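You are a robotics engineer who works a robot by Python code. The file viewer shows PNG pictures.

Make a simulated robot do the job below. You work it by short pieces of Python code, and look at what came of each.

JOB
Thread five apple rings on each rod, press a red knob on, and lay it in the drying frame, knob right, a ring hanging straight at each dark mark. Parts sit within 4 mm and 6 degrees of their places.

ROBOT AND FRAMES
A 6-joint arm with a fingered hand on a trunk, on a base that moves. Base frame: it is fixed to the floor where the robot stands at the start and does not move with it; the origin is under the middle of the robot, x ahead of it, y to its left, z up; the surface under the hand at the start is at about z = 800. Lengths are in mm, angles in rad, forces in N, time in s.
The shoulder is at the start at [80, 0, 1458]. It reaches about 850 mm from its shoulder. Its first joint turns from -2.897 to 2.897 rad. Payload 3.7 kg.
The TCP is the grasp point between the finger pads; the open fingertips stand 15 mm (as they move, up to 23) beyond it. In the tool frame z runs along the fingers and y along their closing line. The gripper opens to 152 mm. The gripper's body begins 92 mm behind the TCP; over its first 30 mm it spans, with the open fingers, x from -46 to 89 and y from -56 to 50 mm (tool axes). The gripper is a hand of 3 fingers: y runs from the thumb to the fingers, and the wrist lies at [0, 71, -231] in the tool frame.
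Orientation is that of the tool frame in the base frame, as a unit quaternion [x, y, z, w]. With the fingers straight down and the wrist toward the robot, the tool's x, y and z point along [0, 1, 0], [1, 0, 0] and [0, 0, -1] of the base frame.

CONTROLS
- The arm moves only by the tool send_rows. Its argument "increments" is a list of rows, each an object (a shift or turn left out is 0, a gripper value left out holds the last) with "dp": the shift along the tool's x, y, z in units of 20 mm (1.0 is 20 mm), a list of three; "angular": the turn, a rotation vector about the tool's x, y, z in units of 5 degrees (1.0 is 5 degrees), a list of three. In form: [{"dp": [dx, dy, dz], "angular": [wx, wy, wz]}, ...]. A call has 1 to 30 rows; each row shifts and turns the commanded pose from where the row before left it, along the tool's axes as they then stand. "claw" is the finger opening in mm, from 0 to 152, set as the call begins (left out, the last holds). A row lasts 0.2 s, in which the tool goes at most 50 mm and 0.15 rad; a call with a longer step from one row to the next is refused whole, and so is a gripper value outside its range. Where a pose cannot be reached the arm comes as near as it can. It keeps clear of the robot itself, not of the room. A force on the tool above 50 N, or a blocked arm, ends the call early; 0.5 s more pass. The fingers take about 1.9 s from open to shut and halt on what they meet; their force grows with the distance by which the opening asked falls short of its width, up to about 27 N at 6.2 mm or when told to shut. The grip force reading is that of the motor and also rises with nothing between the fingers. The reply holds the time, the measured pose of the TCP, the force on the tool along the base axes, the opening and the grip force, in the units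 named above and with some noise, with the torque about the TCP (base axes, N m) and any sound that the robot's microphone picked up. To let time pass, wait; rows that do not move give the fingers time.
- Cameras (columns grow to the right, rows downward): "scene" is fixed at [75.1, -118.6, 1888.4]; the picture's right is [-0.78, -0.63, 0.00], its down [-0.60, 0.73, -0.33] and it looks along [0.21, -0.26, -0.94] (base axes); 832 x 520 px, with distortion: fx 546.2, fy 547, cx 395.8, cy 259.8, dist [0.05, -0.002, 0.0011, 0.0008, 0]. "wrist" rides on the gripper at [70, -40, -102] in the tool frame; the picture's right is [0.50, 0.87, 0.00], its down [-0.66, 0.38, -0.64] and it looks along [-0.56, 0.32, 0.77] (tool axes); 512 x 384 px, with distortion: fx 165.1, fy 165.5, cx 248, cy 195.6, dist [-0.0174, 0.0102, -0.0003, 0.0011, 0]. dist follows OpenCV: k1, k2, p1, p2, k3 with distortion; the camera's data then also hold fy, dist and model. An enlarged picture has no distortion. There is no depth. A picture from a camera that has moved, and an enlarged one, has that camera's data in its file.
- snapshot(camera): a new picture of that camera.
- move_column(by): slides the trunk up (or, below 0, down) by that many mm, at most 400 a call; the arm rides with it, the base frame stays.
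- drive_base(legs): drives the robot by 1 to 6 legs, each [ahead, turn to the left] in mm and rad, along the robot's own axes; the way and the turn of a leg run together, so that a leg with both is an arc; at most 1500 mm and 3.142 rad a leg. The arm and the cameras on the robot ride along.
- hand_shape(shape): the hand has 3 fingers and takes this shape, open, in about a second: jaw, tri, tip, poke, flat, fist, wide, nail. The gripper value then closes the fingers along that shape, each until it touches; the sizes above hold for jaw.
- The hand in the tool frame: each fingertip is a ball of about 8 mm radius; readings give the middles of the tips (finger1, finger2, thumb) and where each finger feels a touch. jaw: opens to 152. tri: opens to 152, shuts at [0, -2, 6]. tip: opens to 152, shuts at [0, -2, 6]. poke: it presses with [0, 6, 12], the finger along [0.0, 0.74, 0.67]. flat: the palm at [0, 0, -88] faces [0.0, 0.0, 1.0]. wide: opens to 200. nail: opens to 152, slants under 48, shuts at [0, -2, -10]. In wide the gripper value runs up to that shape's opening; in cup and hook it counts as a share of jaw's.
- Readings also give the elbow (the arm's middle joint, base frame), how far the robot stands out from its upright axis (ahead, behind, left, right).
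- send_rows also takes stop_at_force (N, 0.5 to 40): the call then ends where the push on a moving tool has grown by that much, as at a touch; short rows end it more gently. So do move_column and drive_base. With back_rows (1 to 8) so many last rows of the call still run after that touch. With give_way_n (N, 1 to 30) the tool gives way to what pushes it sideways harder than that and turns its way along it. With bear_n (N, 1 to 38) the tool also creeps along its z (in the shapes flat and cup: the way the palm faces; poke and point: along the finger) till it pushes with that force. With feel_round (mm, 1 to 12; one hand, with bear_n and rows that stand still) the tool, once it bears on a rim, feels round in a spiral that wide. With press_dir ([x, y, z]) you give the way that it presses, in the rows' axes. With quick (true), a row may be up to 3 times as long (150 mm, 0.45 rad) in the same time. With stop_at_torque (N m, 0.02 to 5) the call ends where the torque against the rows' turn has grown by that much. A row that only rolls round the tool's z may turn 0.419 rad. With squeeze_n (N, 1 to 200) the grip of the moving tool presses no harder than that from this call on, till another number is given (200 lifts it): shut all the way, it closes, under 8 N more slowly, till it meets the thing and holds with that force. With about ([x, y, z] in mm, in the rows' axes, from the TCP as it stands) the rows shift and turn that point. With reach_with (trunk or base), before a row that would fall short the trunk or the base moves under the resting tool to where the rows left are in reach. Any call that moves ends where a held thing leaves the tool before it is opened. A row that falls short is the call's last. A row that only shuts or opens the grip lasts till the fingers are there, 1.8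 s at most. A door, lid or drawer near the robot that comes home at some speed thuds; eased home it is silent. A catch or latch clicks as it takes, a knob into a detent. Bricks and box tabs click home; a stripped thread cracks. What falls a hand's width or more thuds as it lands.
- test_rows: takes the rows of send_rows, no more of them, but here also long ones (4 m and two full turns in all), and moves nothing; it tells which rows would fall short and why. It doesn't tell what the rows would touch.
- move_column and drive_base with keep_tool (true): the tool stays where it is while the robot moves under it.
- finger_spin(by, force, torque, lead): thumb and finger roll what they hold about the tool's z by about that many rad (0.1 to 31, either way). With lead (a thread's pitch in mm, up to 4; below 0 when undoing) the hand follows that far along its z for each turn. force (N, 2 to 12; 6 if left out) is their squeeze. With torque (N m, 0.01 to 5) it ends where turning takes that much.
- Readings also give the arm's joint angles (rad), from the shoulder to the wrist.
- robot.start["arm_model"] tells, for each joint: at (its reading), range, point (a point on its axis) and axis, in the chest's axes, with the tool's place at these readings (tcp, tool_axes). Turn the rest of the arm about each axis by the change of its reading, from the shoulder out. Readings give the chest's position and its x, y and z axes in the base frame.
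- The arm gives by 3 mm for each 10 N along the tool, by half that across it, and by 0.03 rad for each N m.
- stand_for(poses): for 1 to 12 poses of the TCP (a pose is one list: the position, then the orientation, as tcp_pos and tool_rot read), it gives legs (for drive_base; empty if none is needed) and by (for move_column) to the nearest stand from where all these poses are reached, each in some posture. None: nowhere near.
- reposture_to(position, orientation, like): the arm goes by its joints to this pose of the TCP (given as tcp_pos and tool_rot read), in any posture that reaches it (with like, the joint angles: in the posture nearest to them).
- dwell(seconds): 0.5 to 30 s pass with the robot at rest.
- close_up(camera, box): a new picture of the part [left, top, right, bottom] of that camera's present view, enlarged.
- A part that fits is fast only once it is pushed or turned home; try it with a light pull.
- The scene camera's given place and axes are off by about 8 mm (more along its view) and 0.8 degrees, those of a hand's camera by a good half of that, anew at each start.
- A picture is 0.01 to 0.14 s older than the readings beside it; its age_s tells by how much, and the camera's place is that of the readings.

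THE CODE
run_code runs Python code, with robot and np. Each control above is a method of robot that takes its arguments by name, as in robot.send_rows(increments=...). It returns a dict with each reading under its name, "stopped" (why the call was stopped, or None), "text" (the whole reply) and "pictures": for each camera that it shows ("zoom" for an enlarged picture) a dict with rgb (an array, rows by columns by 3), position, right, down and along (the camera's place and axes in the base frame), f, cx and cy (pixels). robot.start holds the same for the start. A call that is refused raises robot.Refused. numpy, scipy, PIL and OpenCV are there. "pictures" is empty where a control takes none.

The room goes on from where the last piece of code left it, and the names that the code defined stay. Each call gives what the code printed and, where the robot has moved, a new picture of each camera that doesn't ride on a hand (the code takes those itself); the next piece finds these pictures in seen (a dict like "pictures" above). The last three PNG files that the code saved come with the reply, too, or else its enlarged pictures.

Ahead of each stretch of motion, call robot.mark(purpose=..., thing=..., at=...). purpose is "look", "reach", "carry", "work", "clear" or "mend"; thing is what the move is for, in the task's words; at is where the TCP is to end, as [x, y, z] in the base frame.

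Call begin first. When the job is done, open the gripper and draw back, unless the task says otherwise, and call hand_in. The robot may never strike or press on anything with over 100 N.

Request:
begin()

```text
The code runs in /workdir/runs/start0.
clock: 0.0
tcp_pos: [96.0, -491.4, 1066.4]
tool_rot: [0.707, 0.707, 0.0, 0.0]
ft_force: [-0.2, 0.8, -0.1]
wrist_torque: [0.01, 0.0, 0.02]
finger_gap: 152.3
grasp_force: 0.2
shape: jaw
fingertips: [[73.1, 41.6, 6.4], [-73.0, 41.9, 5.8], [0.9, -84.1, 6.1]]
joint angles: [1.396, 0.695, 0.0, 1.309, -0.773, -2.007, -1.735]
elbow: [121.8, -243.4, 1216.4]
trunk travel left (down, up): [-818.0, 22.0]
robot x, y, heading: [-1.9, 1.3, 0.005]
stands out: [268.0, 268.0, 304.0, 576.0]
chest position: [-0.6, -0.4, 1457.3]
chest axes: [[1.0, 0.0, 0.0], [0.0, 1.0, 0.0002], [0.0, -0.0002, 1.0]]
at 0 s; pictures: scene
```

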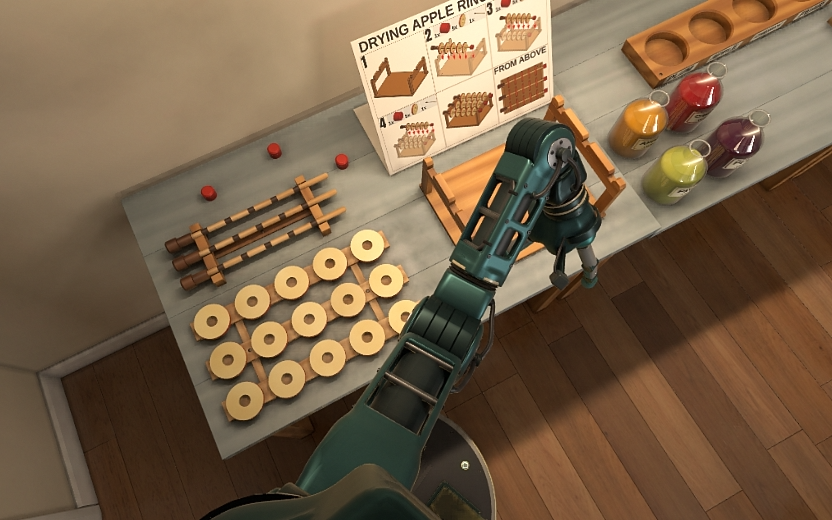

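```python
import cv2, os, json
from PIL import Image
print(robot.start.keys())
print(robot.start['arm_model'])
print(robot.start['text'])
p=robot.start['pictures']['scene']
print({k:v for k,v in p.items() if k!='rgb'})
r=robot.close_up(camera='scene', box=[340,0,570,180])
print(r['text'])
print({k:v for k,v in r['pictures']['zoom'].items() if k!='rgb'}, r['pictures']['zoom']['rgb'].shape)
r2=robot.close_up(camera='scene', box=[150,130,370,300])
r3=robot.close_up(camera='scene', box=[180,220,430,430])
```

```text
dict_keys(['stopped', 'text', 'clock', 'tcp_pos', 'tool_rot', 'ft_force', 'wrist_torque', 'finger_gap', 'grasp_force', 'shape', 'fingertips', 'joint angles', 'elbow', 'trunk travel left (down, up)', 'robot x, y, heading', 'stands out', 'chest position', 'chest axes', 'pictures', 'arm_model'])
{'at': [1.39609, 0.69516, 0.0, 1.309, -0.77266, -2.00783, -1.73556], 'range': [[-2.86234, 2.86234], [-1.15192, 2.16421], [0.0, 0.0], [0.03491, 2.56563], [-2.86234, 2.86234], [-2.00713, 0.95993], [-3.00197, 3.00197]], 'point': [[80.0, 0.3, 98.3], [80.0, 0.3, 0.1], [91.4, -64.3, -78.6], [122.7, -241.6, -239.5], [138.5, -330.9, -236.2], [166.5, -490.0, -161.4], [121.6, -490.0, -215.1]], 'axis': [[0.0, -0.0002, -1.0], [-0.9848, -0.1738, 0.0001], [0.0, 0.0, 0.0], [-0.9848, -0.1738, 0.0001], [0.1577, -0.8937, 0.4201], [-0.7561, 0.1644, 0.6335], [-0.6422, 0.0, -0.7665]], 'slides': [False, False, False, False, False, False, False], 'tcp': [96.0, -490.0, -392.0], 'tool_axes': [[0.0003, 1.0, -0.0002], [1.0, -0.0003, 0.0007], [0.0007, -0.0002, -1.0]]}
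clock: 0.0
tcp_pos: [96.0, -491.4, 1066.4]
tool_rot: [0.707, 0.707, 0.0, 0.0]
ft_force: [-0.2, 0.8, -0.1]
wrist_torque: [0.01, 0.0, 0.02]
finger_gap: 152.3
grasp_force: 0.2
shape: jaw
fingertips: [[73.1, 41.6, 6.4], [-73.0, 41.9, 5.8], [0.9, -84.1, 6.1]]
joint angles: [1.396, 0.695, 0.0, 1.309, -0.773, -2.007, -1.735]
elbow: [121.8, -243.4, 1216.4]
trunk travel left (down, up): [-818.0, 22.0]
robot x, y, heading: [-1.9, 1.3, 0.005]
stands out: [268.0, 268.0, 304.0, 576.0]
chest position: [-0.6, -0.4, 1457.3]
chest axes: [[1.0, 0.0, 0.0], [0.0, 1.0, 0.0002], [0.0, -0.0002, 1.0]]
{'position': array([  75.1, -118.6, 1888.4]), 'right': array([-0.7751, -0.6319,  0.    ]), 'down': array([-0.5962,  0.7313, -0.3314]), 'along': array([ 0.2094, -0.2569, -0.9435]), 'f': 546.2, 'cx': 395.8, 'cy': 259.8, 'fy': 547.0, 'dist': array([ 0.05  , -0.002 ,  0.0011,  0.0008,  0.    ]), 'model': 'radial', 'age_s': 0.086}
2.92 times; it has an f, cx and cy of its own
{'position': array([  75.1, -118.6, 1888.4]), 'right': array([-0.7751, -0.6319,  0.    ]), 'down': array([-0.5962,  0.7313, -0.3314]), 'along': array([ 0.2094, -0.2569, -0.9435]), 'f': 1593.5, 'cx': 244.7, 'cy': 749.6, 'age_s': 0.086} (518, 832, 3)
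at 0 s; pictures: 002_zoom.png, 003_zoom.png, 004_zoom.png
```

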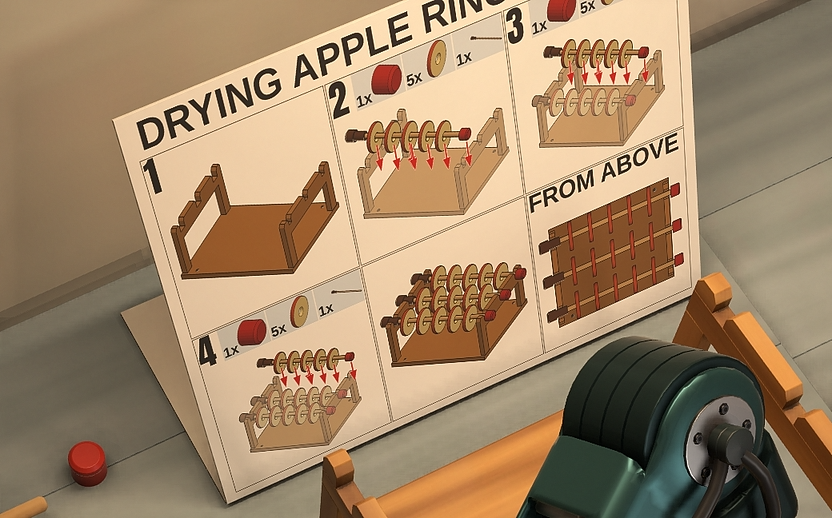

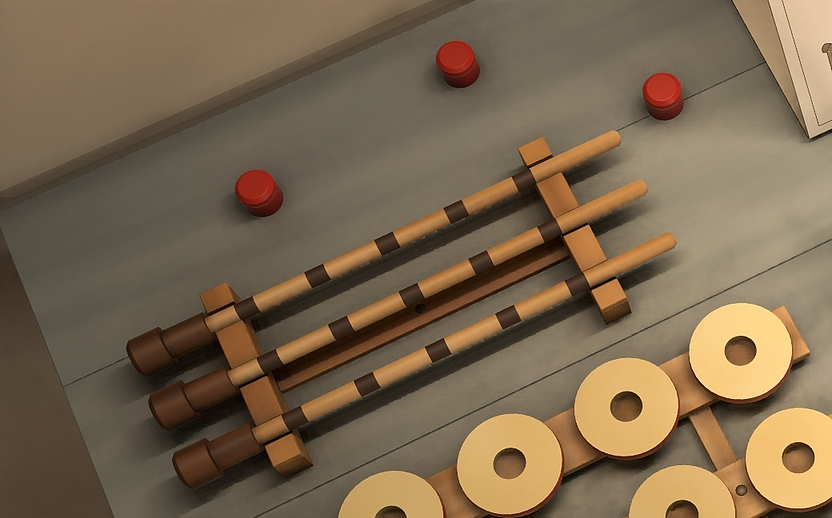

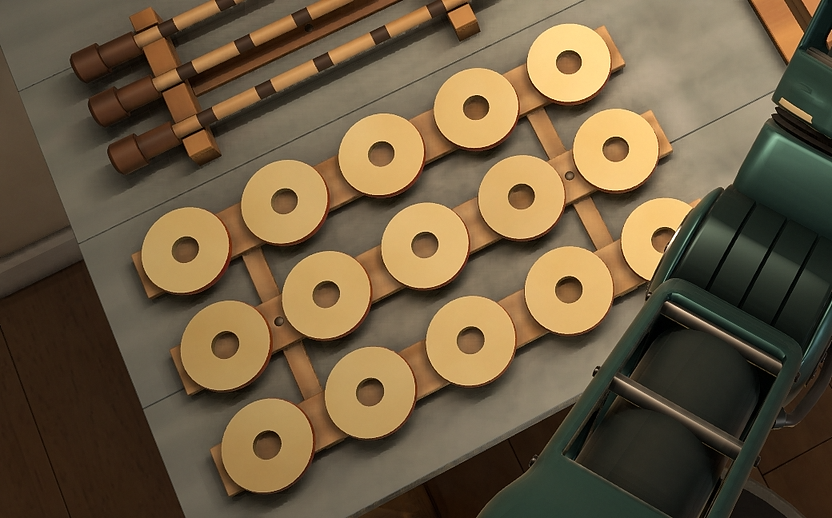

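```python
r=robot.close_up(camera='scene', box=[420,0,560,90])
r2=robot.close_up(camera='scene', box=[420,55,560,145])
r3=robot.close_up(camera='scene', box=[400,80,680,290])
print(os.listdir('.'))
```

```text
['now.json', '.link', '.new', '.mark', '.shown', 'printed.txt', 'pics']
at 0 s; pictures: 005_zoom.png, 006_zoom.png, 007_zoom.png
```

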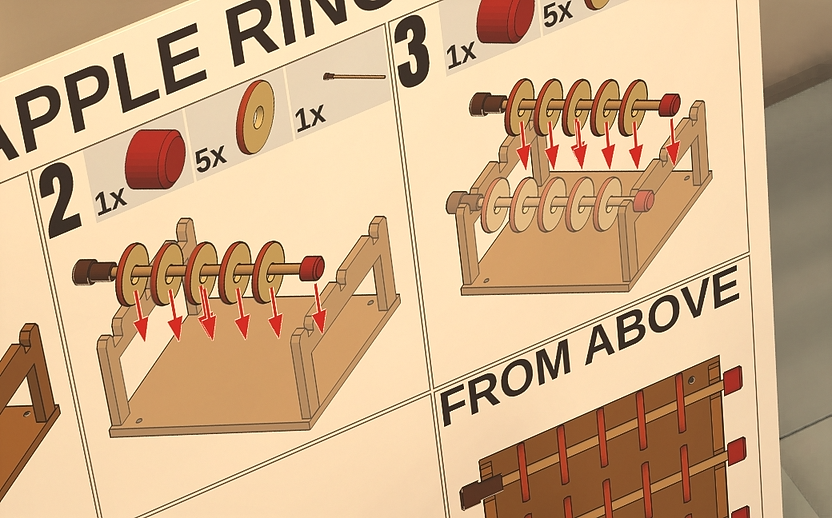

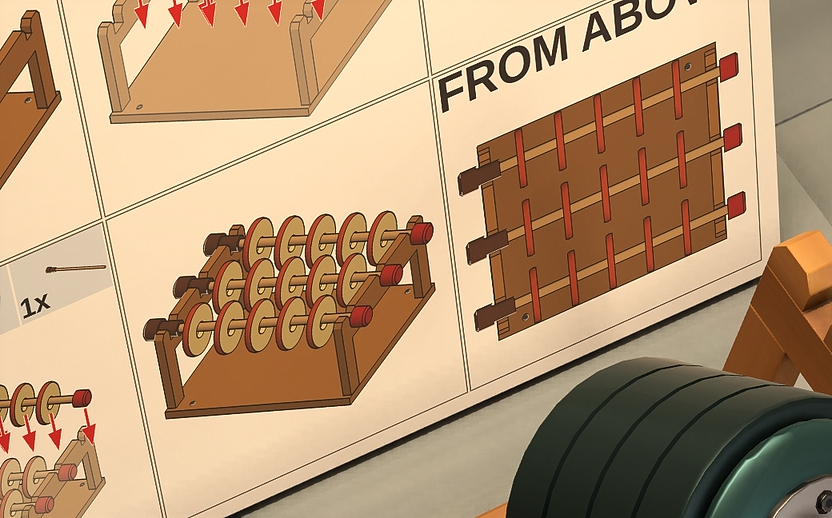

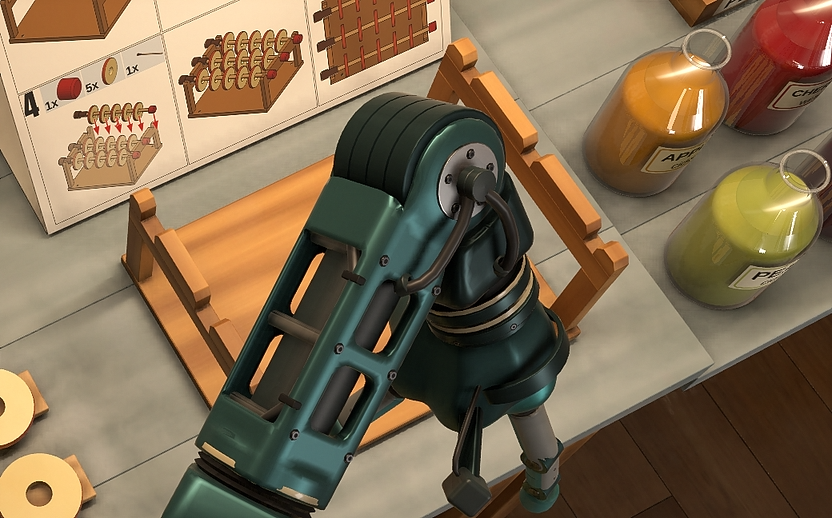

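```python
from scipy.spatial.transform import Rotation as Rot
np.set_printoptions(precision=2, suppress=True, linewidth=160)
def Kd(p):
    K=np.array([[p['f'],0,p['cx']],[0,p.get('fy',p['f']),p['cy']],[0,0,1.]])
    d=np.array(p.get('dist',np.zeros(5)),float)
    return K,d
def ray(p,uv):
    K,d=Kd(p)
    n=cv2.undistortPoints(np.array(uv,float).reshape(-1,1,2),K,d).reshape(-1,2)
    M=np.array([p['right'],p['down'],p['along']])
    v=np.c_[n,np.ones(len(n))]@M
    return v/np.linalg.norm(v,axis=1)[:,None]
def bp(p,uv,z):
    v=ray(p,uv); o=np.array(p['position'])
    return o+v*((z-o[2])/v[:,2])[:,None]
def proj(p,X):
    K,d=Kd(p); M=np.array([p['right'],p['down'],p['along']])
    c=(np.array(X,float).reshape(-1,3)-p['position'])@M.T
    return cv2.projectPoints(c,np.zeros(3),np.zeros(3),K,d)[0].reshape(-1,2)
P0=robot.start['pictures']['scene']
print('table corners',bp(P0,[[122,197],[224,459],[661,229],[364,97]],800))
print('rings',bp(P0,[[211,321],[252,301],[291,282],[329,263],[367,245],[228,360],[269,339],[309,319],[347,299],[386,280],[245,400],[286,378],[327,357],[367,337]],825))
print('knobs',bp(P0,[[208,191],[274,149],[342,160]],820))
print('rods',bp(P0,[[166,247],[328,175],[174,265],[337,192],[182,284],[346,210]],825))
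print('frame',bp(P0,[[420,188]],800),bp(P0,[[427,160],[557,98],[621,180]],910))
print('card',bp(P0,[[390,175],[553,100],[353,111]],800))
print('bottles',bp(P0,[[630,140],[667,185],[687,112],[725,158]],800))
def ortho(p,z,x0,x1,y0,y1,s=1.0):
    # picture with -x to right, -y up
    xs=np.arange(x1,x0,-1/s); ys=np.arange(y0,y1,1/s)
    X,Y=np.meshgrid(xs,ys)
    uv=proj(p,np.c_[X.ravel(),Y.ravel(),np.full(X.size,z)]).astype(np.float32)
    return cv2.remap(p['rgb'],uv[:,0].reshape(X.shape),uv[:,1].reshape(X.shape),cv2.INTER_CUBIC)
o=ortho(P0,800,-400,1000,-1000,200,0.8)
Image.fromarray(o).save('o.png')
```

```text
table corners [[ 869.84 -150.9   800.  ]
 [ 316.86   89.11  800.  ]
 [ -76.63 -825.51  800.  ]
 [ 630.42 -681.47  800.  ]]
rings [[ 513.28  -78.54  825.  ]
 [ 479.34 -158.4   825.  ]
 [ 446.   -236.67  825.  ]
 [ 413.29 -315.88  825.  ]
 [ 378.24 -395.53  825.  ]
 [ 432.83  -45.36  825.  ]
 [ 399.9  -124.24  825.  ]
 [ 366.11 -202.94  825.  ]
 [ 334.48 -281.44  825.  ]
 [ 299.07 -361.78  825.  ]
 [ 354.8   -12.64  825.  ]
 [ 322.8   -90.45  825.  ]
 [ 288.55 -169.43  825.  ]
 [ 253.6  -248.07  825.  ]]
knobs [[ 725.49 -275.39  820.  ]
 [ 687.   -440.52  820.  ]
 [ 552.11 -515.4   820.  ]]
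rods [[ 696.71 -130.16  825.  ]
 [ 549.27 -466.39  825.  ]
 [ 655.24 -113.37  825.  ]
 [ 507.12 -447.95  825.  ]
 [ 613.09  -95.53  825.  ]
 [ 464.34 -428.15  825.  ]]
frame [[ 381.43 -579.1   800.  ]] [[ 378.5  -590.76  910.  ]
 [ 257.37 -877.55  910.  ]
 [  52.44 -796.69  910.  ]]
card [[ 453.29 -562.03  800.  ]
 [ 282.01 -952.56  800.  ]
 [ 625.54 -636.09  800.  ]]
bottles [[   87.83  -971.69   800.  ]
 [  -33.45  -924.37   800.  ]
 [   26.71 -1114.19   800.  ]
 [  -96.94 -1060.63   800.  ]]
at 0 s; pictures: o.png
```

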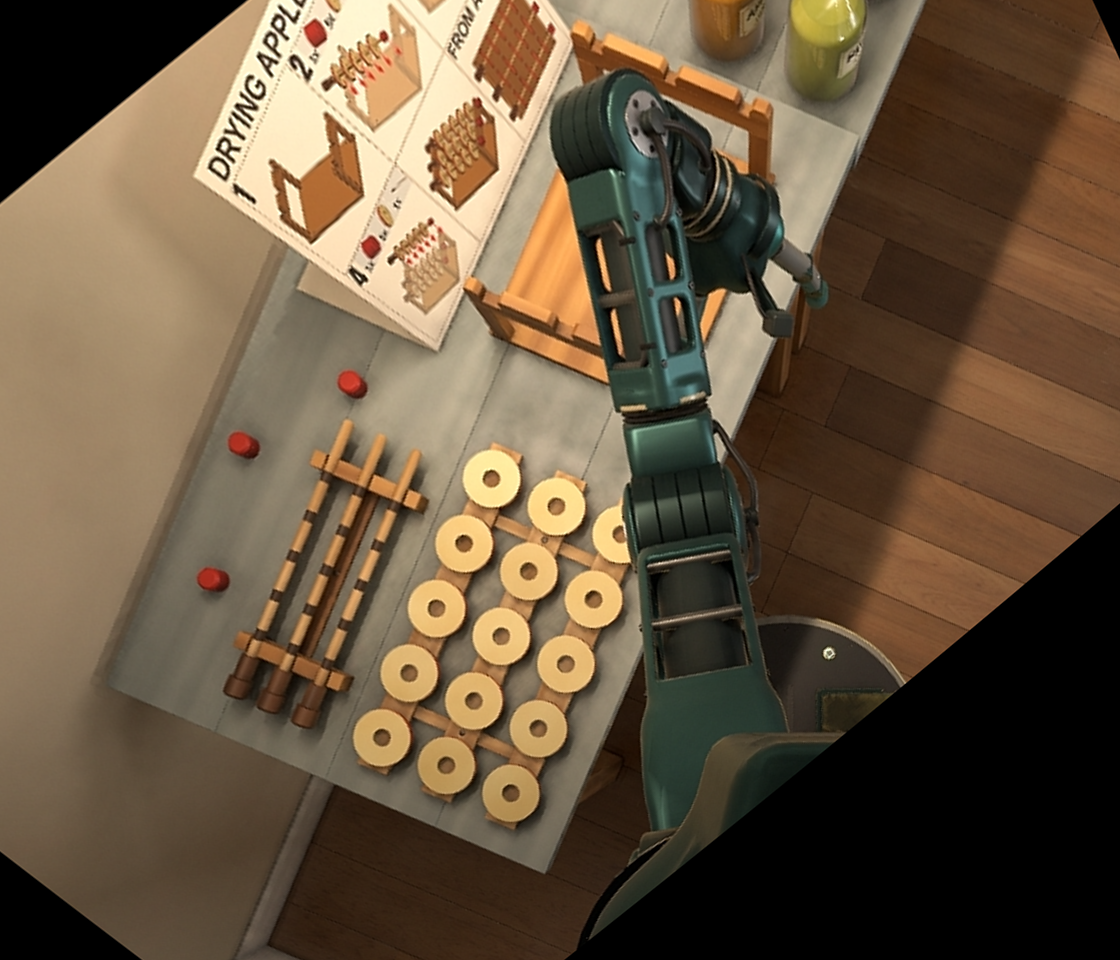

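```python
w=robot.snapshot(camera='wrist'); W0=w['pictures']['wrist']
print({k:v for k,v in W0.items() if k!='rgb'})
Image.fromarray(W0['rgb']).resize((1280,960),Image.LANCZOS).save('w.png')
a=robot.close_up(camera='scene', box=[155,205,275,300])['pictures']['zoom']
b=robot.close_up(camera='scene', box=[245,135,365,245])['pictures']['zoom']
Image.fromarray(a['rgb']).save('a.png');Image.fromarray(b['rgb']).save('b.png')
ZA,ZB=a,b
```

```text
{'position': array([  54.8, -420.3, 1167.1]), 'right': array([ 0.87,  0.5 , -0.  ]), 'down': array([ 0.38, -0.66,  0.64]), 'along': array([ 0.32, -0.56, -0.77]), 'f': 165.1, 'cx': 248.0, 'cy': 195.6, 'fy': 165.5, 'dist': array([-0.02,  0.01, -0.  ,  0.  ,  0.  ]), 'model': 'radial', 'age_s': 0.019}
at 0 s; pictures: w.png, a.png, b.png
```

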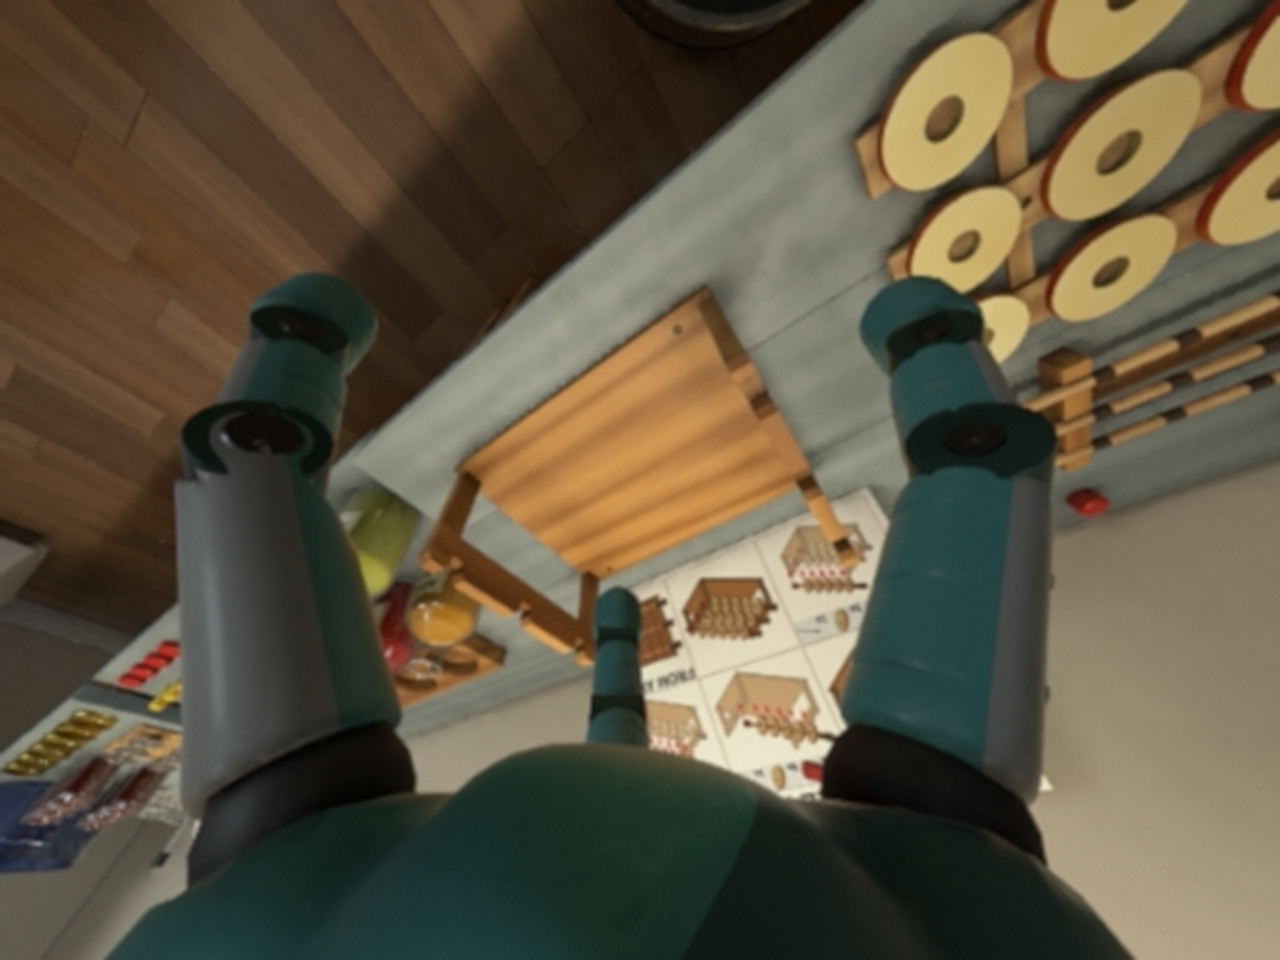

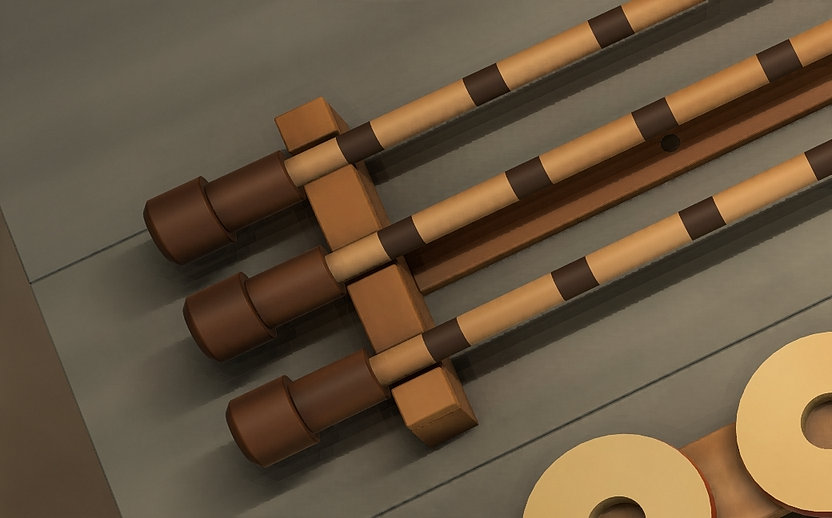

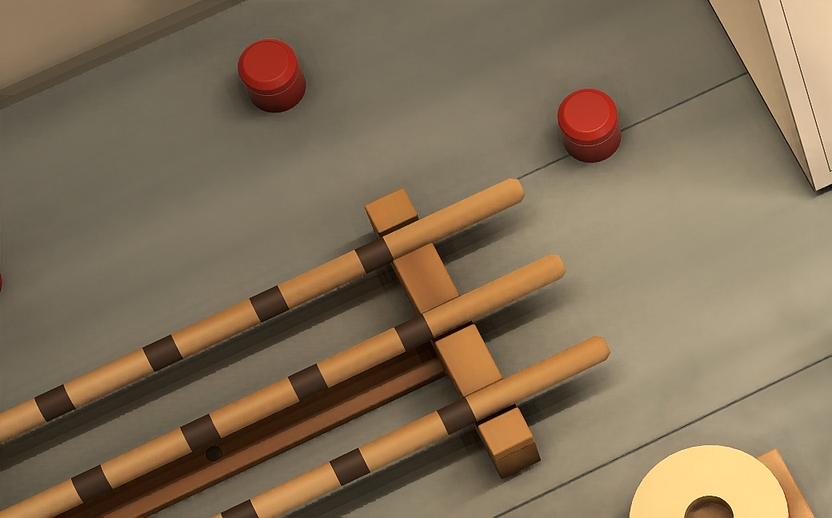

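```python
def zoom(box,cam='scene'):
    return robot.close_up(camera=cam, box=[int(b) for b in box])['pictures']['zoom']
def crop(p,box,s,name,grid=20):
    l,t,r,b=box
    im=cv2.resize(p['rgb'][t:b,l:r],None,fx=s,fy=s,interpolation=cv2.INTER_CUBIC).copy()
    if grid:
        for x in range((l//grid+1)*grid,r,grid):
            X=int((x-l+0.5)*s); cv2.line(im,(X,0),(X,8),(0,255,255),1); cv2.putText(im,str(x),(X-12,20),0,0.35,(0,255,255),1)
        for y in range((t//grid+1)*grid,b,grid):
            Y=int((y-t+0.5)*s); cv2.line(im,(0,Y),(8,Y),(0,255,255),1); cv2.putText(im,str(y),(10,Y+4),0,0.35,(0,255,255),1)
    Image.fromarray(im).save(name)
    return im
print(ZA['f'],ZA['cx'],ZA['cy'],ZB['f'])
crop(ZA,[200,280,520,480],4,'a.png')
crop(ZB,[400,300,680,500],4,'b.png')
ZC=zoom([185,335,305,430])
crop(ZC,[100,150,560,518],2.5,'c.png')
```

```text
2991.7 1400.1 298.9 2583.4
at 0 s; pictures: a.png, b.png, c.png
```

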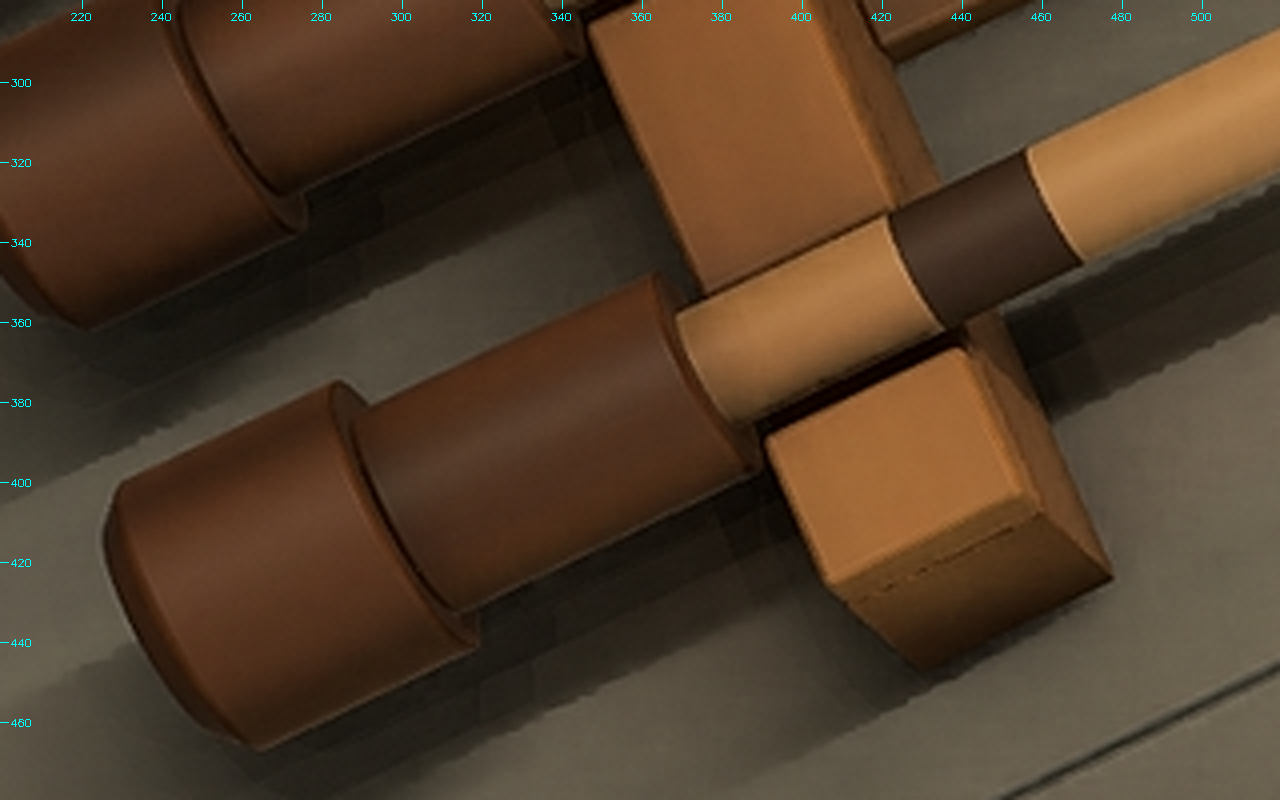

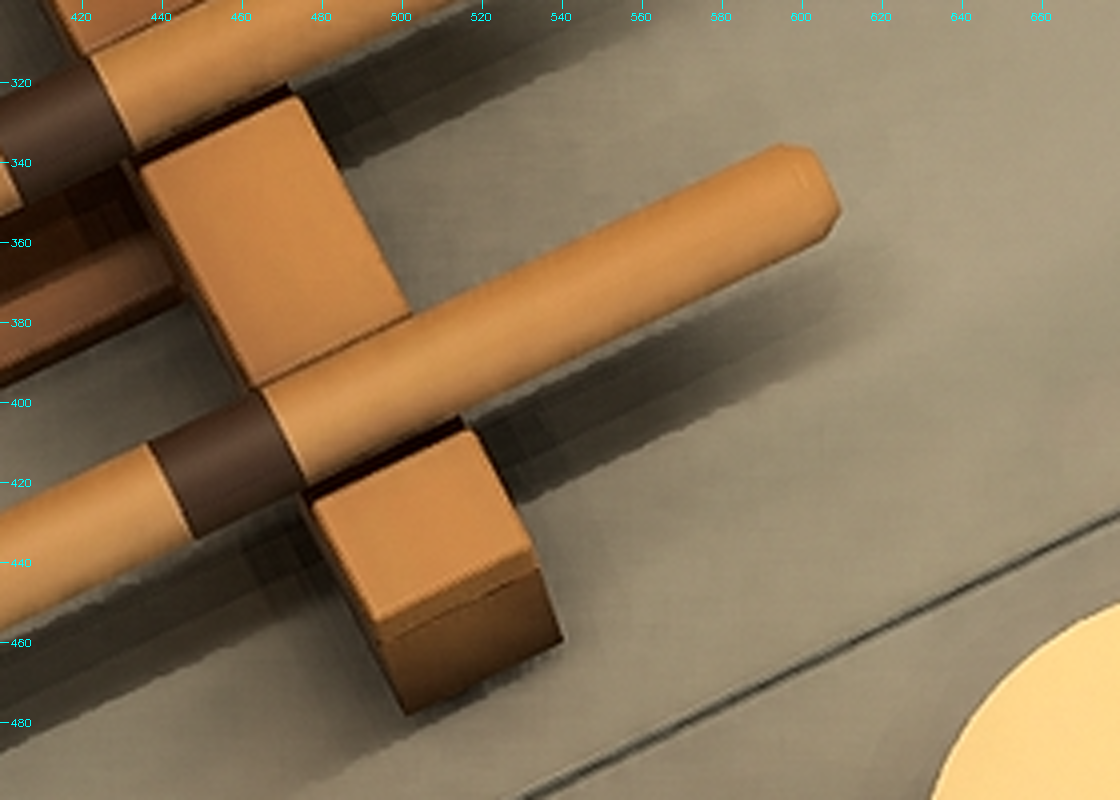

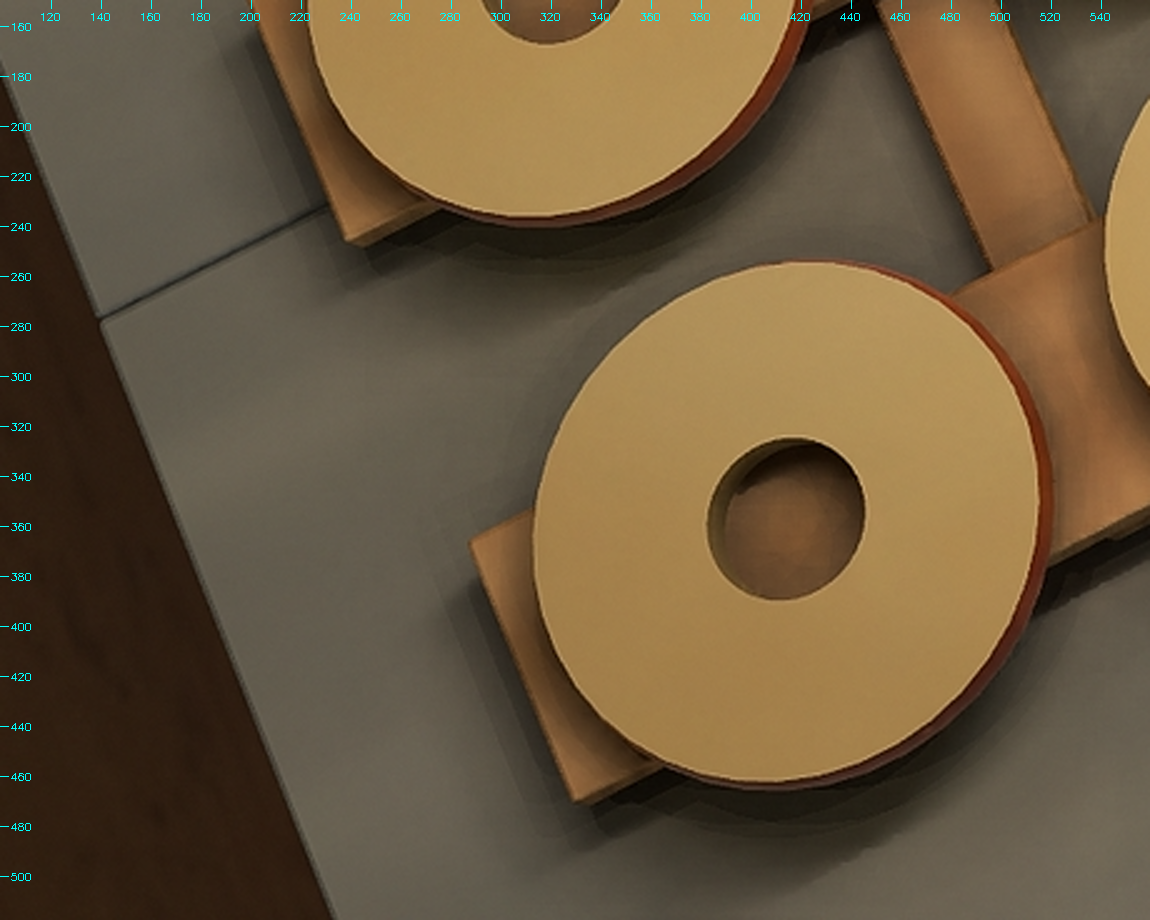

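```python
def uncrop(box,s,pts):
    pts=np.array(pts,float).reshape(-1,2)
    return pts/s-0.5+np.array(box[:2])
def height(p,bot,top,z0=800):
    B=bp(p,[bot],z0)[0]; o=np.array(p['position']); v=ray(p,[top])[0]
    t=((B-o)[:2]@v[:2])/(v[:2]@v[:2]); X=o+t*v
    return B,X[2]-z0,np.linalg.norm((X-B)[:2])
bx=[200,280,520,480]
q=uncrop(bx,4,[[1113,577],[1042,511],[1025,493],[925,672],[848,603],[830,586]])
print(height(ZA,q[0],q[1]),height(ZA,q[0],q[2]),height(ZA,q[3],q[4]),height(ZA,q[3],q[5]))
bx=[400,300,680,500]
q=uncrop(bx,4,[[564,640],[539,567],[533,547],[406,715],[383,642],[376,621]])
print(height(ZB,q[0],q[1]),height(ZB,q[0],q[2]),height(ZB,q[3],q[4]),height(ZB,q[3],q[5]))
bx=[100,150,560,518]
q=uncrop(bx,2.5,[[1053,490],[1038,492],[726,515],[707,520],[586,806],[574,797],[362,247],[347,238]])
print('ring thick',height(ZC,q[0],q[1],810),height(ZC,q[2],q[3],810),'slat',height(ZC,q[4],q[5]),height(ZC,q[6],q[7]))
def fitc(X):
    A=np.c_[2*X[:,0],2*X[:,1],np.ones(len(X))]; s=np.linalg.lstsq(A,(X[:,:2]**2).sum(1),rcond=None)[0]
    return s[:2],np.sqrt(s[2]+s[0]**2+s[1]**2)
print('ring',fitc(bp(ZC,uncrop(bx,2.5,[[533,545],[810,261],[1038,495],[760,781]]),818)),fitc(bp(ZC,uncrop(bx,2.5,[[707,524],[795,436],[866,512],[779,601]]),818)))
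print('slat w',np.linalg.norm(np.diff(bp(ZC,uncrop(bx,2.5,[[470,544],[574,797]]),808),axis=0)))
bx=[200,280,520,480]
def dia(p,a,b,z):
    v=ray(p,[a,b]); c=bp(p,[(np.array(a)+b)/2],z)[0]
    return np.linalg.norm(v[0]-v[1])*np.linalg.norm(c-p['position']),c
q=uncrop(bx,4,[[1030,147],[1084,262],[648,273],[748,475],[330,382],[472,648],[118,485],[262,750],[370,405],[470,610]])
for i in range(0,10,2): print(dia(ZA,q[i],q[i+1],836))
q=uncrop([400,300,680,500],4,[[780,143],[826,240],[812,148],[843,208],[262,388],[305,483],[148,442],[194,538]])
for i in range(0,8,2): print(dia(ZB,q[i],q[i+1],836))
```

```text
(array([ 556.57, -154.49,  800.  ]), np.float64(21.884492194147015), np.float64(0.3380041484816032)) (array([ 556.57, -154.49,  800.  ]), np.float64(27.364861286750738), np.float64(0.2772728085636487)) (array([ 563.69, -136.55,  800.  ]), np.float64(22.982041157069034), np.float64(0.17650696662224324)) (array([ 563.69, -136.55,  800.  ]), np.float64(28.363309403066978), np.float64(0.15971278206668235))
(array([ 462.82, -375.85,  800.  ]), np.float64(21.813101339934974), np.float64(0.38576588071383827)) (array([ 462.82, -375.85,  800.  ]), np.float64(27.59231397922781), np.float64(0.3990115457501351)) (array([ 470.63, -357.66,  800.  ]), np.float64(21.731895909200375), np.float64(0.16877184190261968)) (array([ 470.63, -357.66,  800.  ]), np.float64(27.876216943224563), np.float64(0.17621077237065264))
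ring thick (array([332.32, -36.6 , 810.  ]), np.float64(7.292981231041267), np.float64(1.0092043603045686)) (array([365.42,  -5.22, 810.  ]), np.float64(7.787533323373282), np.float64(1.4326930686227115)) slat (array([355.43,  36.43, 800.  ]), np.float64(6.696326199107261), np.float64(0.8627497874467933)) (array([434.66,   2.02, 800.  ]), np.float64(7.362244393131959), np.float64(0.3773054755524233))
ring (array([356.54, -11.01]), np.float64(35.01607111371966)) (array([356.45, -11.06]), np.float64(11.069962389750033))
slat w 38.50187279481504
(np.float64(11.716265230978715), array([ 570.37, -175.69,  836.  ]))
(np.float64(20.670127869320428), array([ 584.3 , -142.99,  836.  ]))
(np.float64(27.50481613241026), array([ 595.67, -116.13,  836.  ]))
(np.float64(27.420685559925477), array([603.52, -97.03, 836.  ]))
(np.float64(20.842599299474937), array([ 594.84, -117.74,  836.  ]))
(np.float64(11.88883040661184), array([ 465.07, -424.72,  836.  ]))
(np.float64(7.481239344830649), array([ 464.03, -427.7 ,  836.  ]))
(np.float64(11.452966531875173), array([ 490.21, -366.05,  836.  ]))
(np.float64(11.666627443872793), array([ 495.47, -353.33,  836.  ]))
at 0 s; pictures: none, as the robot has not moved
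```

```python
ZD=zoom([0,300,350,520]); ZE=zoom([330,260,650,520]); ZF=zoom([240,380,380,468])
```

```text
at 0 s; pictures: 012_zoom.png, 013_zoom.png, 014_zoom.png
```

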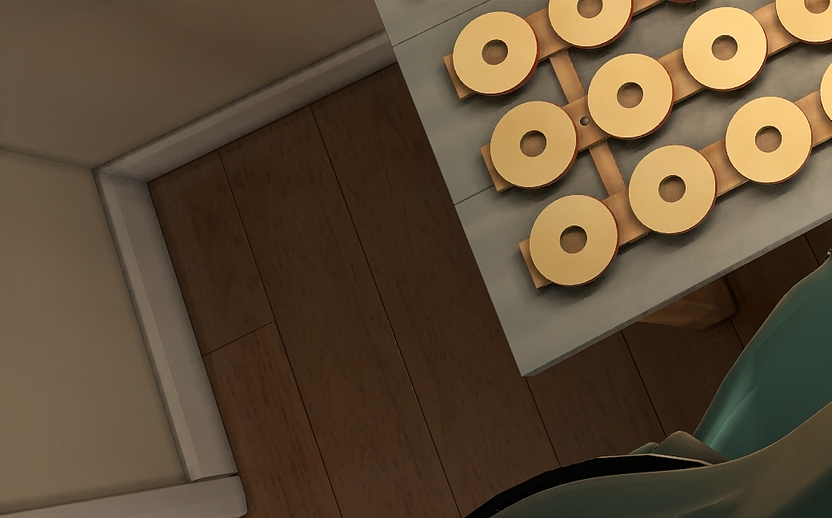

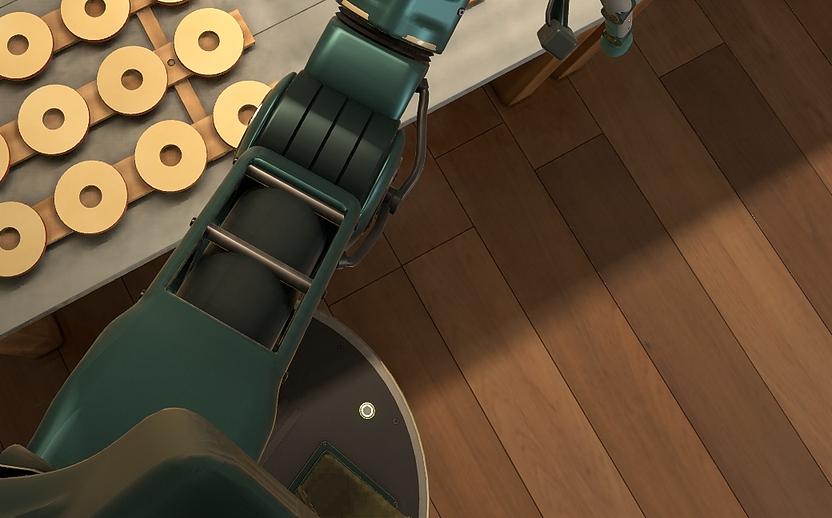

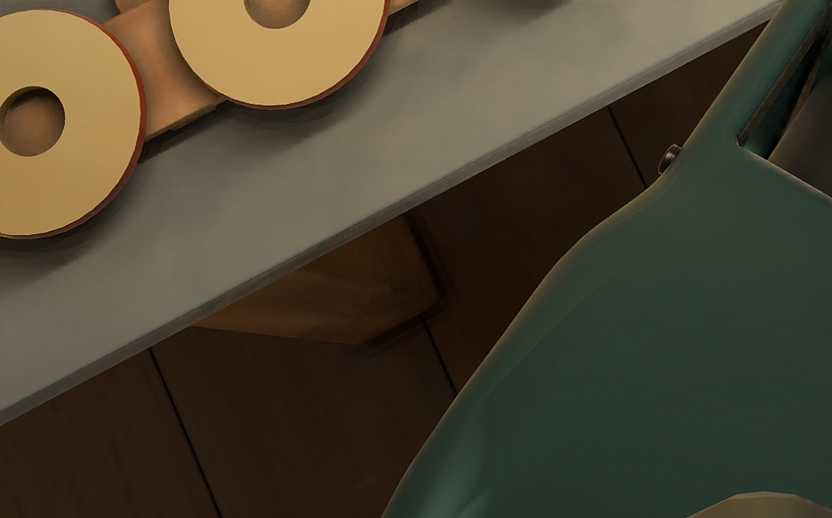

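```python
# table axes
e=bp(P0,[[224,459],[661,229]],800); d=(e[0]-e[1]); d/=np.linalg.norm(d); print('front edge dir',d,np.degrees(np.arctan2(d[0],d[1])))
ang=-np.arctan2(d[0],d[1])
def setT(ang):
    global RT,U,V,Zv
    RT=Rot.from_euler('z',ang).as_matrix(); U,V,Zv=RT.T
setT(ang)
def T(X): return np.array(X,float)@RT
def B(X): return np.array(X,float)@RT.T
print('table corners',T(bp(P0,[[122,197],[224,459],[661,229],[364,97]],800)))
print('left edge',T(bp(ZD,[[375,0],[522,375]],800)))
print('room corner, skirting',T(bp(ZD,[[148,183],[397,63],[238,473],[246,516]],0)))
print('left leg',T(bp(ZF,[[362,347],[440,303],[410,225]],0)))
print('right legs',T(bp(ZE,[[505,106],[555,80]],0)))
print('base rim',bp(ZE,[[320,310],[385,360],[420,430],[430,510]],250))
print('rod ends',T(bp(ZA,[[146,225],[186,322],[228,427]],828)),T(bp(ZB,[[523,187],[564,263],[608,346]],828)))
print('handle steps',T(bp(ZA,[[222,210],[262,305],[303,406]],828)),T(bp(ZA,[[293,178],[335,272],[378,372]],828)))
print('left bar',T(bp(ZA,[[275,118],[323,96],[407,426],[456,403]],828)))
print('right bar',T(bp(ZB,[[365,204],[403,187],[493,455],[533,436]],828)))
print('knobs',T(bp(ZB,[[268,67],[588,115]],824)))
print('marks',T(bp(ZA,[[446,339],[574,278],[701,218]],828)),T(bp(ZB,[[349,466],[456,415]],828)))
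ZG=zoom([520,85,650,215]); ZH=zoom([405,145,505,255])
```

```text
front edge dir [0.4  0.92 0.  ] 23.278634124791303
table corners [[ 858.67  205.15  800.  ]
 [ 255.85  207.09  800.  ]
 [ 255.85 -788.59  800.  ]
 [ 848.42 -376.85  800.  ]]
left edge [[601.68 209.46 800.  ]
 [257.5  209.64 800.  ]]
room corner, skirting [[851.03 801.16   0.  ]
 [852.17 425.27   0.  ]
 [421.75 803.65   0.  ]
 [366.28 810.25   0.  ]]
left leg [[299.01 175.28   0.  ]
 [300.21 127.36   0.  ]
 [345.84 124.8    0.  ]]
right legs [[ 304.68 -724.79    0.  ]
 [ 303.8  -828.39    0.  ]]
base rim [[  39.58 -282.81  250.  ]
 [ -73.03 -286.83  250.  ]
 [-165.38 -243.32  250.  ]
 [-235.12 -170.    250.  ]]
rod ends [[692.17 156.24 828.  ]
 [648.29 156.13 828.  ]
 [602.12 156.43 828.  ]] [[ 688.02 -210.93  828.  ]
 [ 644.26 -210.97  828.  ]
 [ 597.7  -210.7   828.  ]]
handle steps [[684.62 128.59 828.  ]
 [641.5  128.51 828.  ]
 [596.96 128.94 828.  ]] [[684.49 100.07 828.  ]
 [641.23  99.5  828.  ]
 [596.55  99.46 828.  ]]
left bar [[711.04  97.45 828.  ]
 [711.16  77.84 828.  ]
 [571.86  97.55 828.  ]
 [571.81  78.17 828.  ]]
right bar [[ 713.62 -142.89  828.  ]
 [ 713.54 -161.97  828.  ]
 [ 573.58 -142.47  828.  ]
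 [ 573.63 -162.08  828.  ]]
knobs [[ 802.85 -132.07  824.  ]
 [ 710.27 -254.37  824.  ]]
marks [[596.97  72.22 828.  ]
 [597.36  20.54 828.  ]
 [597.56 -31.38 828.  ]] [[ 598.26  -83.76  828.  ]
 [ 598.66 -135.98  828.  ]]
at 0 s; pictures: 015_zoom.png, 016_zoom.png
```

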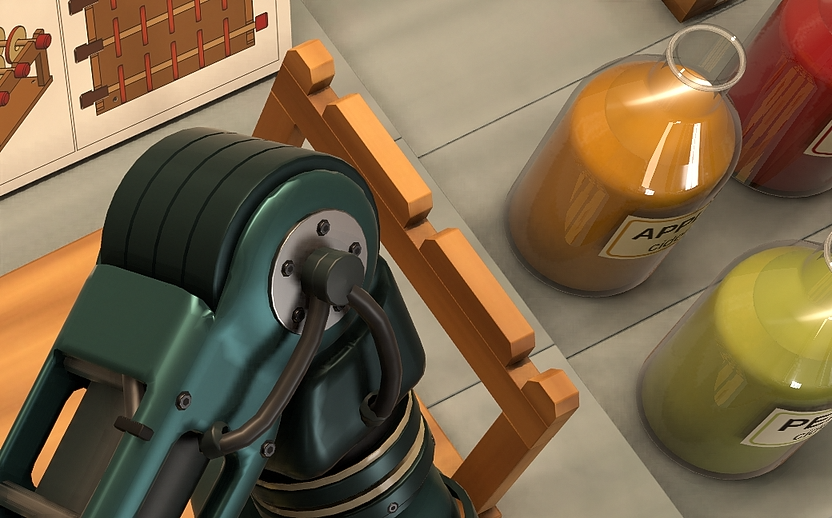

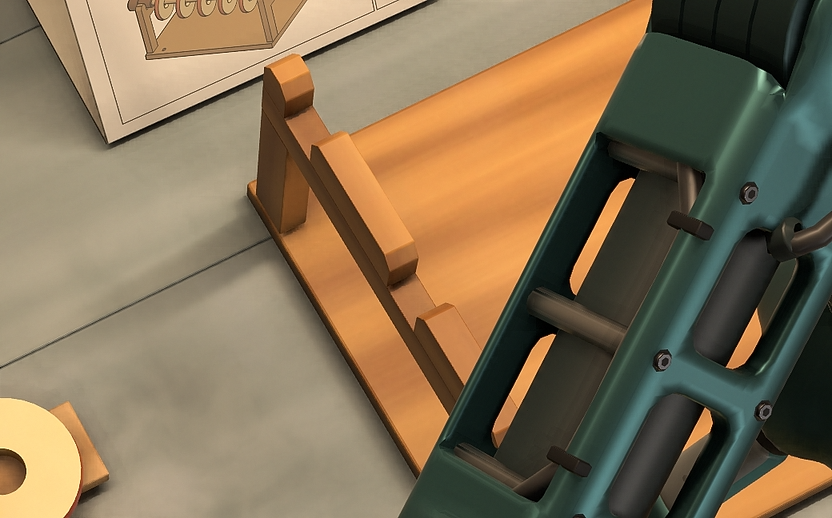

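```python
AM=robot.start['arm_model']
JI=[0,1,3,4,5,6]
q_at=np.array(AM['at'])[JI]; J_rng=np.array(AM['range'])[JI]; J_p=np.array(AM['point'])[JI]; J_a=np.array(AM['axis'])[JI]
J_a=J_a/np.linalg.norm(J_a,axis=1)[:,None]
tcp0=np.array(AM['tcp']); Rt0=np.array(AM['tool_axes']).T
def rodr(a,t):
    K=np.array([[0,-a[2],a[1]],[a[2],0,-a[0]],[-a[1],a[0],0]]); return np.eye(3)+np.sin(t)*K+(1-np.cos(t))*K@K
def fk(q):
    R=np.eye(3); t=np.zeros(3); P=[];A=[]
    for i in range(6):
        P.append(R@J_p[i]+t); A.append(R@J_a[i])
        Ri=rodr(J_a[i],q[i]-q_at[i]); t=R@(J_p[i]-Ri@J_p[i])+t; R=R@Ri
    return R@tcp0+t,R@Rt0,np.array(P),np.array(A)
def ik(p,R,q0,it=60):
    q=np.array(q0,float)
    for _ in range(it):
        x,Rx,P,A=fk(q)
        e=np.r_[(p-x)/200,Rot.from_matrix(R@Rx.T).as_rotvec()]
        if np.linalg.norm(e)<1e-5: break
        J=np.r_[np.cross(A,x-P).T/200,A.T]
        dq=J.T@np.linalg.solve(J@J.T+1e-4*np.eye(6),e)
        n=np.abs(dq).max(); q=q+dq*min(1,0.4/n)
        q[2]=max(q[2],0.01)
    return q,np.linalg.norm(e)
def margin(q): return np.min(np.r_[q-J_rng[:,0],J_rng[:,1]-q])
# stand = (u,v,heading in table frame, chest z)
def to_chest(st,p,R):
    Rc=Rot.from_euler('z',st[2]).as_matrix()
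    return Rc.T@(np.array(p,float)-[st[0],st[1],st[3]]),Rc.T@R
def Rdown(ydeg):  # tool z down, tool y at this heading in the table frame
    a=np.radians(ydeg); y=np.array([np.cos(a),np.sin(a),0]); z=np.array([0,0,-1.]); return np.c_[np.cross(y,z),y,z]
def Rthread(tilt,roll=60,yaw=0):
    z=np.array([0,-1.,0]); a=np.radians(roll); y=np.array([-np.sin(a),0,np.cos(a)])
    R=np.c_[np.cross(y,z),y,z]
    return Rot.from_euler('z',yaw,degrees=True).as_matrix()@Rot.from_euler('x',tilt,degrees=True).as_matrix()@R
print(Rthread(10))
for j in range(6): print(fk(q_at)[2][j])
Wt=Rt0.T@(J_p[4]-tcp0); print('wrist in tool',Wt, np.linalg.norm(J_p[2]-J_p[1]),np.linalg.norm(J_p[4]-J_p[2]))
def ik_any(st,p,R):
    pc,Rc=to_chest(st,p,R); w=pc+Rc@Wt
    j1=-np.arctan2(w[1],w[0]-80); out=[]
    for j4 in (-2,0,2):
      for j6 in (-2,0,2):
        q,e=ik(pc,Rc,[j1,0.7,1.2,j4,-1.2,j6])
        if e<1e-3:
            q[[3,5]]=(q[[3,5]]+np.pi)%(2*np.pi)-np.pi
            if q[4]>0: q=q.copy(); q[4]*=-1; q[[3,5]]=(q[[3,5]]+2*np.pi)%(2*np.pi)-np.pi
            return q
    return None
st0=(0,0,-ang,1457)
print(ik_any(st0,T([96,-491,1066]),RT.T@Rt0))
```

```text
[[ 0.5  -0.87  0.  ]
 [-0.15 -0.09 -0.98]
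 [ 0.85  0.49 -0.17]]
[80.   0.3 98.3]
[80.   0.3  0.1]
[ 122.7 -241.6 -239.5]
[ 138.5 -330.9 -236.2]
[ 166.5 -490.  -161.4]
[ 121.6 -490.  -215.1]
wrist in tool [  -0.02   70.66 -230.55] 343.1429148328725 264.0466057346695
[ 1.4   0.7   1.3  -0.77 -2.01 -1.74]
at 0 s; pictures: none, as the robot has not moved
```

```python
# analytic IK (spherical wrist) by fast numeric seed
from itertools import product
def ik_fast(st,p,R,q0=None):
    pc,Rc=to_chest(st,p,R); w=pc+Rc@Wt-np.array([80,0.3,0.1])
    L1,L2=343.14,264.05; d=np.linalg.norm(w)
    if d>L1+L2-0.5 or d<190: return None
    j1=-np.arctan2(w[1],w[0])+ (q_at[0]+np.arctan2(J_p[4][1]-0.3,J_p[4][0]-80))
    el=np.pi-np.arccos((L1**2+L2**2-d*d)/(2*L1*L2))
    dep=np.arctan2(-w[2],np.hypot(w[0],w[1]))+np.arccos((L1**2+d*d-L2**2)/(2*L1*d))
    q=np.array([j1,q_at[1]-(dep-dep0),q_at[2]+(el-el0),0,-1,0])
    return q,pc,Rc
u1=J_p[2]-J_p[1]; u2=J_p[4]-J_p[2]
dep0=np.arctan2(-u1[2],np.hypot(*u1[:2])); el0=np.arccos(u1@u2/np.linalg.norm(u1)/np.linalg.norm(u2))
print(dep0,el0,np.degrees(np.arctan2(u2[2],np.hypot(*u2[:2]))), J_a[3], u2/np.linalg.norm(u2))
for dq in ([0,0.2,0,0,0,0],[0,0,0.2,0,0,0],[0.2,0,0,0,0,0]): print(fk(q_at+np.array(dq))[2][[2,4]])
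```

```text
0.7729518114781483 1.0732249447075366 17.20438247252917 [ 0.16 -0.89  0.42] [ 0.17 -0.94  0.3 ]
[[ 130.13 -283.65 -185.92]
 [ 170.36 -511.82  -59.27]]
[[ 122.7  -241.6  -239.5 ]
 [ 162.93 -469.77 -112.85]]
[[  73.8  -245.26 -239.5 ]
 [  67.38 -497.41 -161.4 ]]
at 0 s; pictures: none, as the robot has not moved
```

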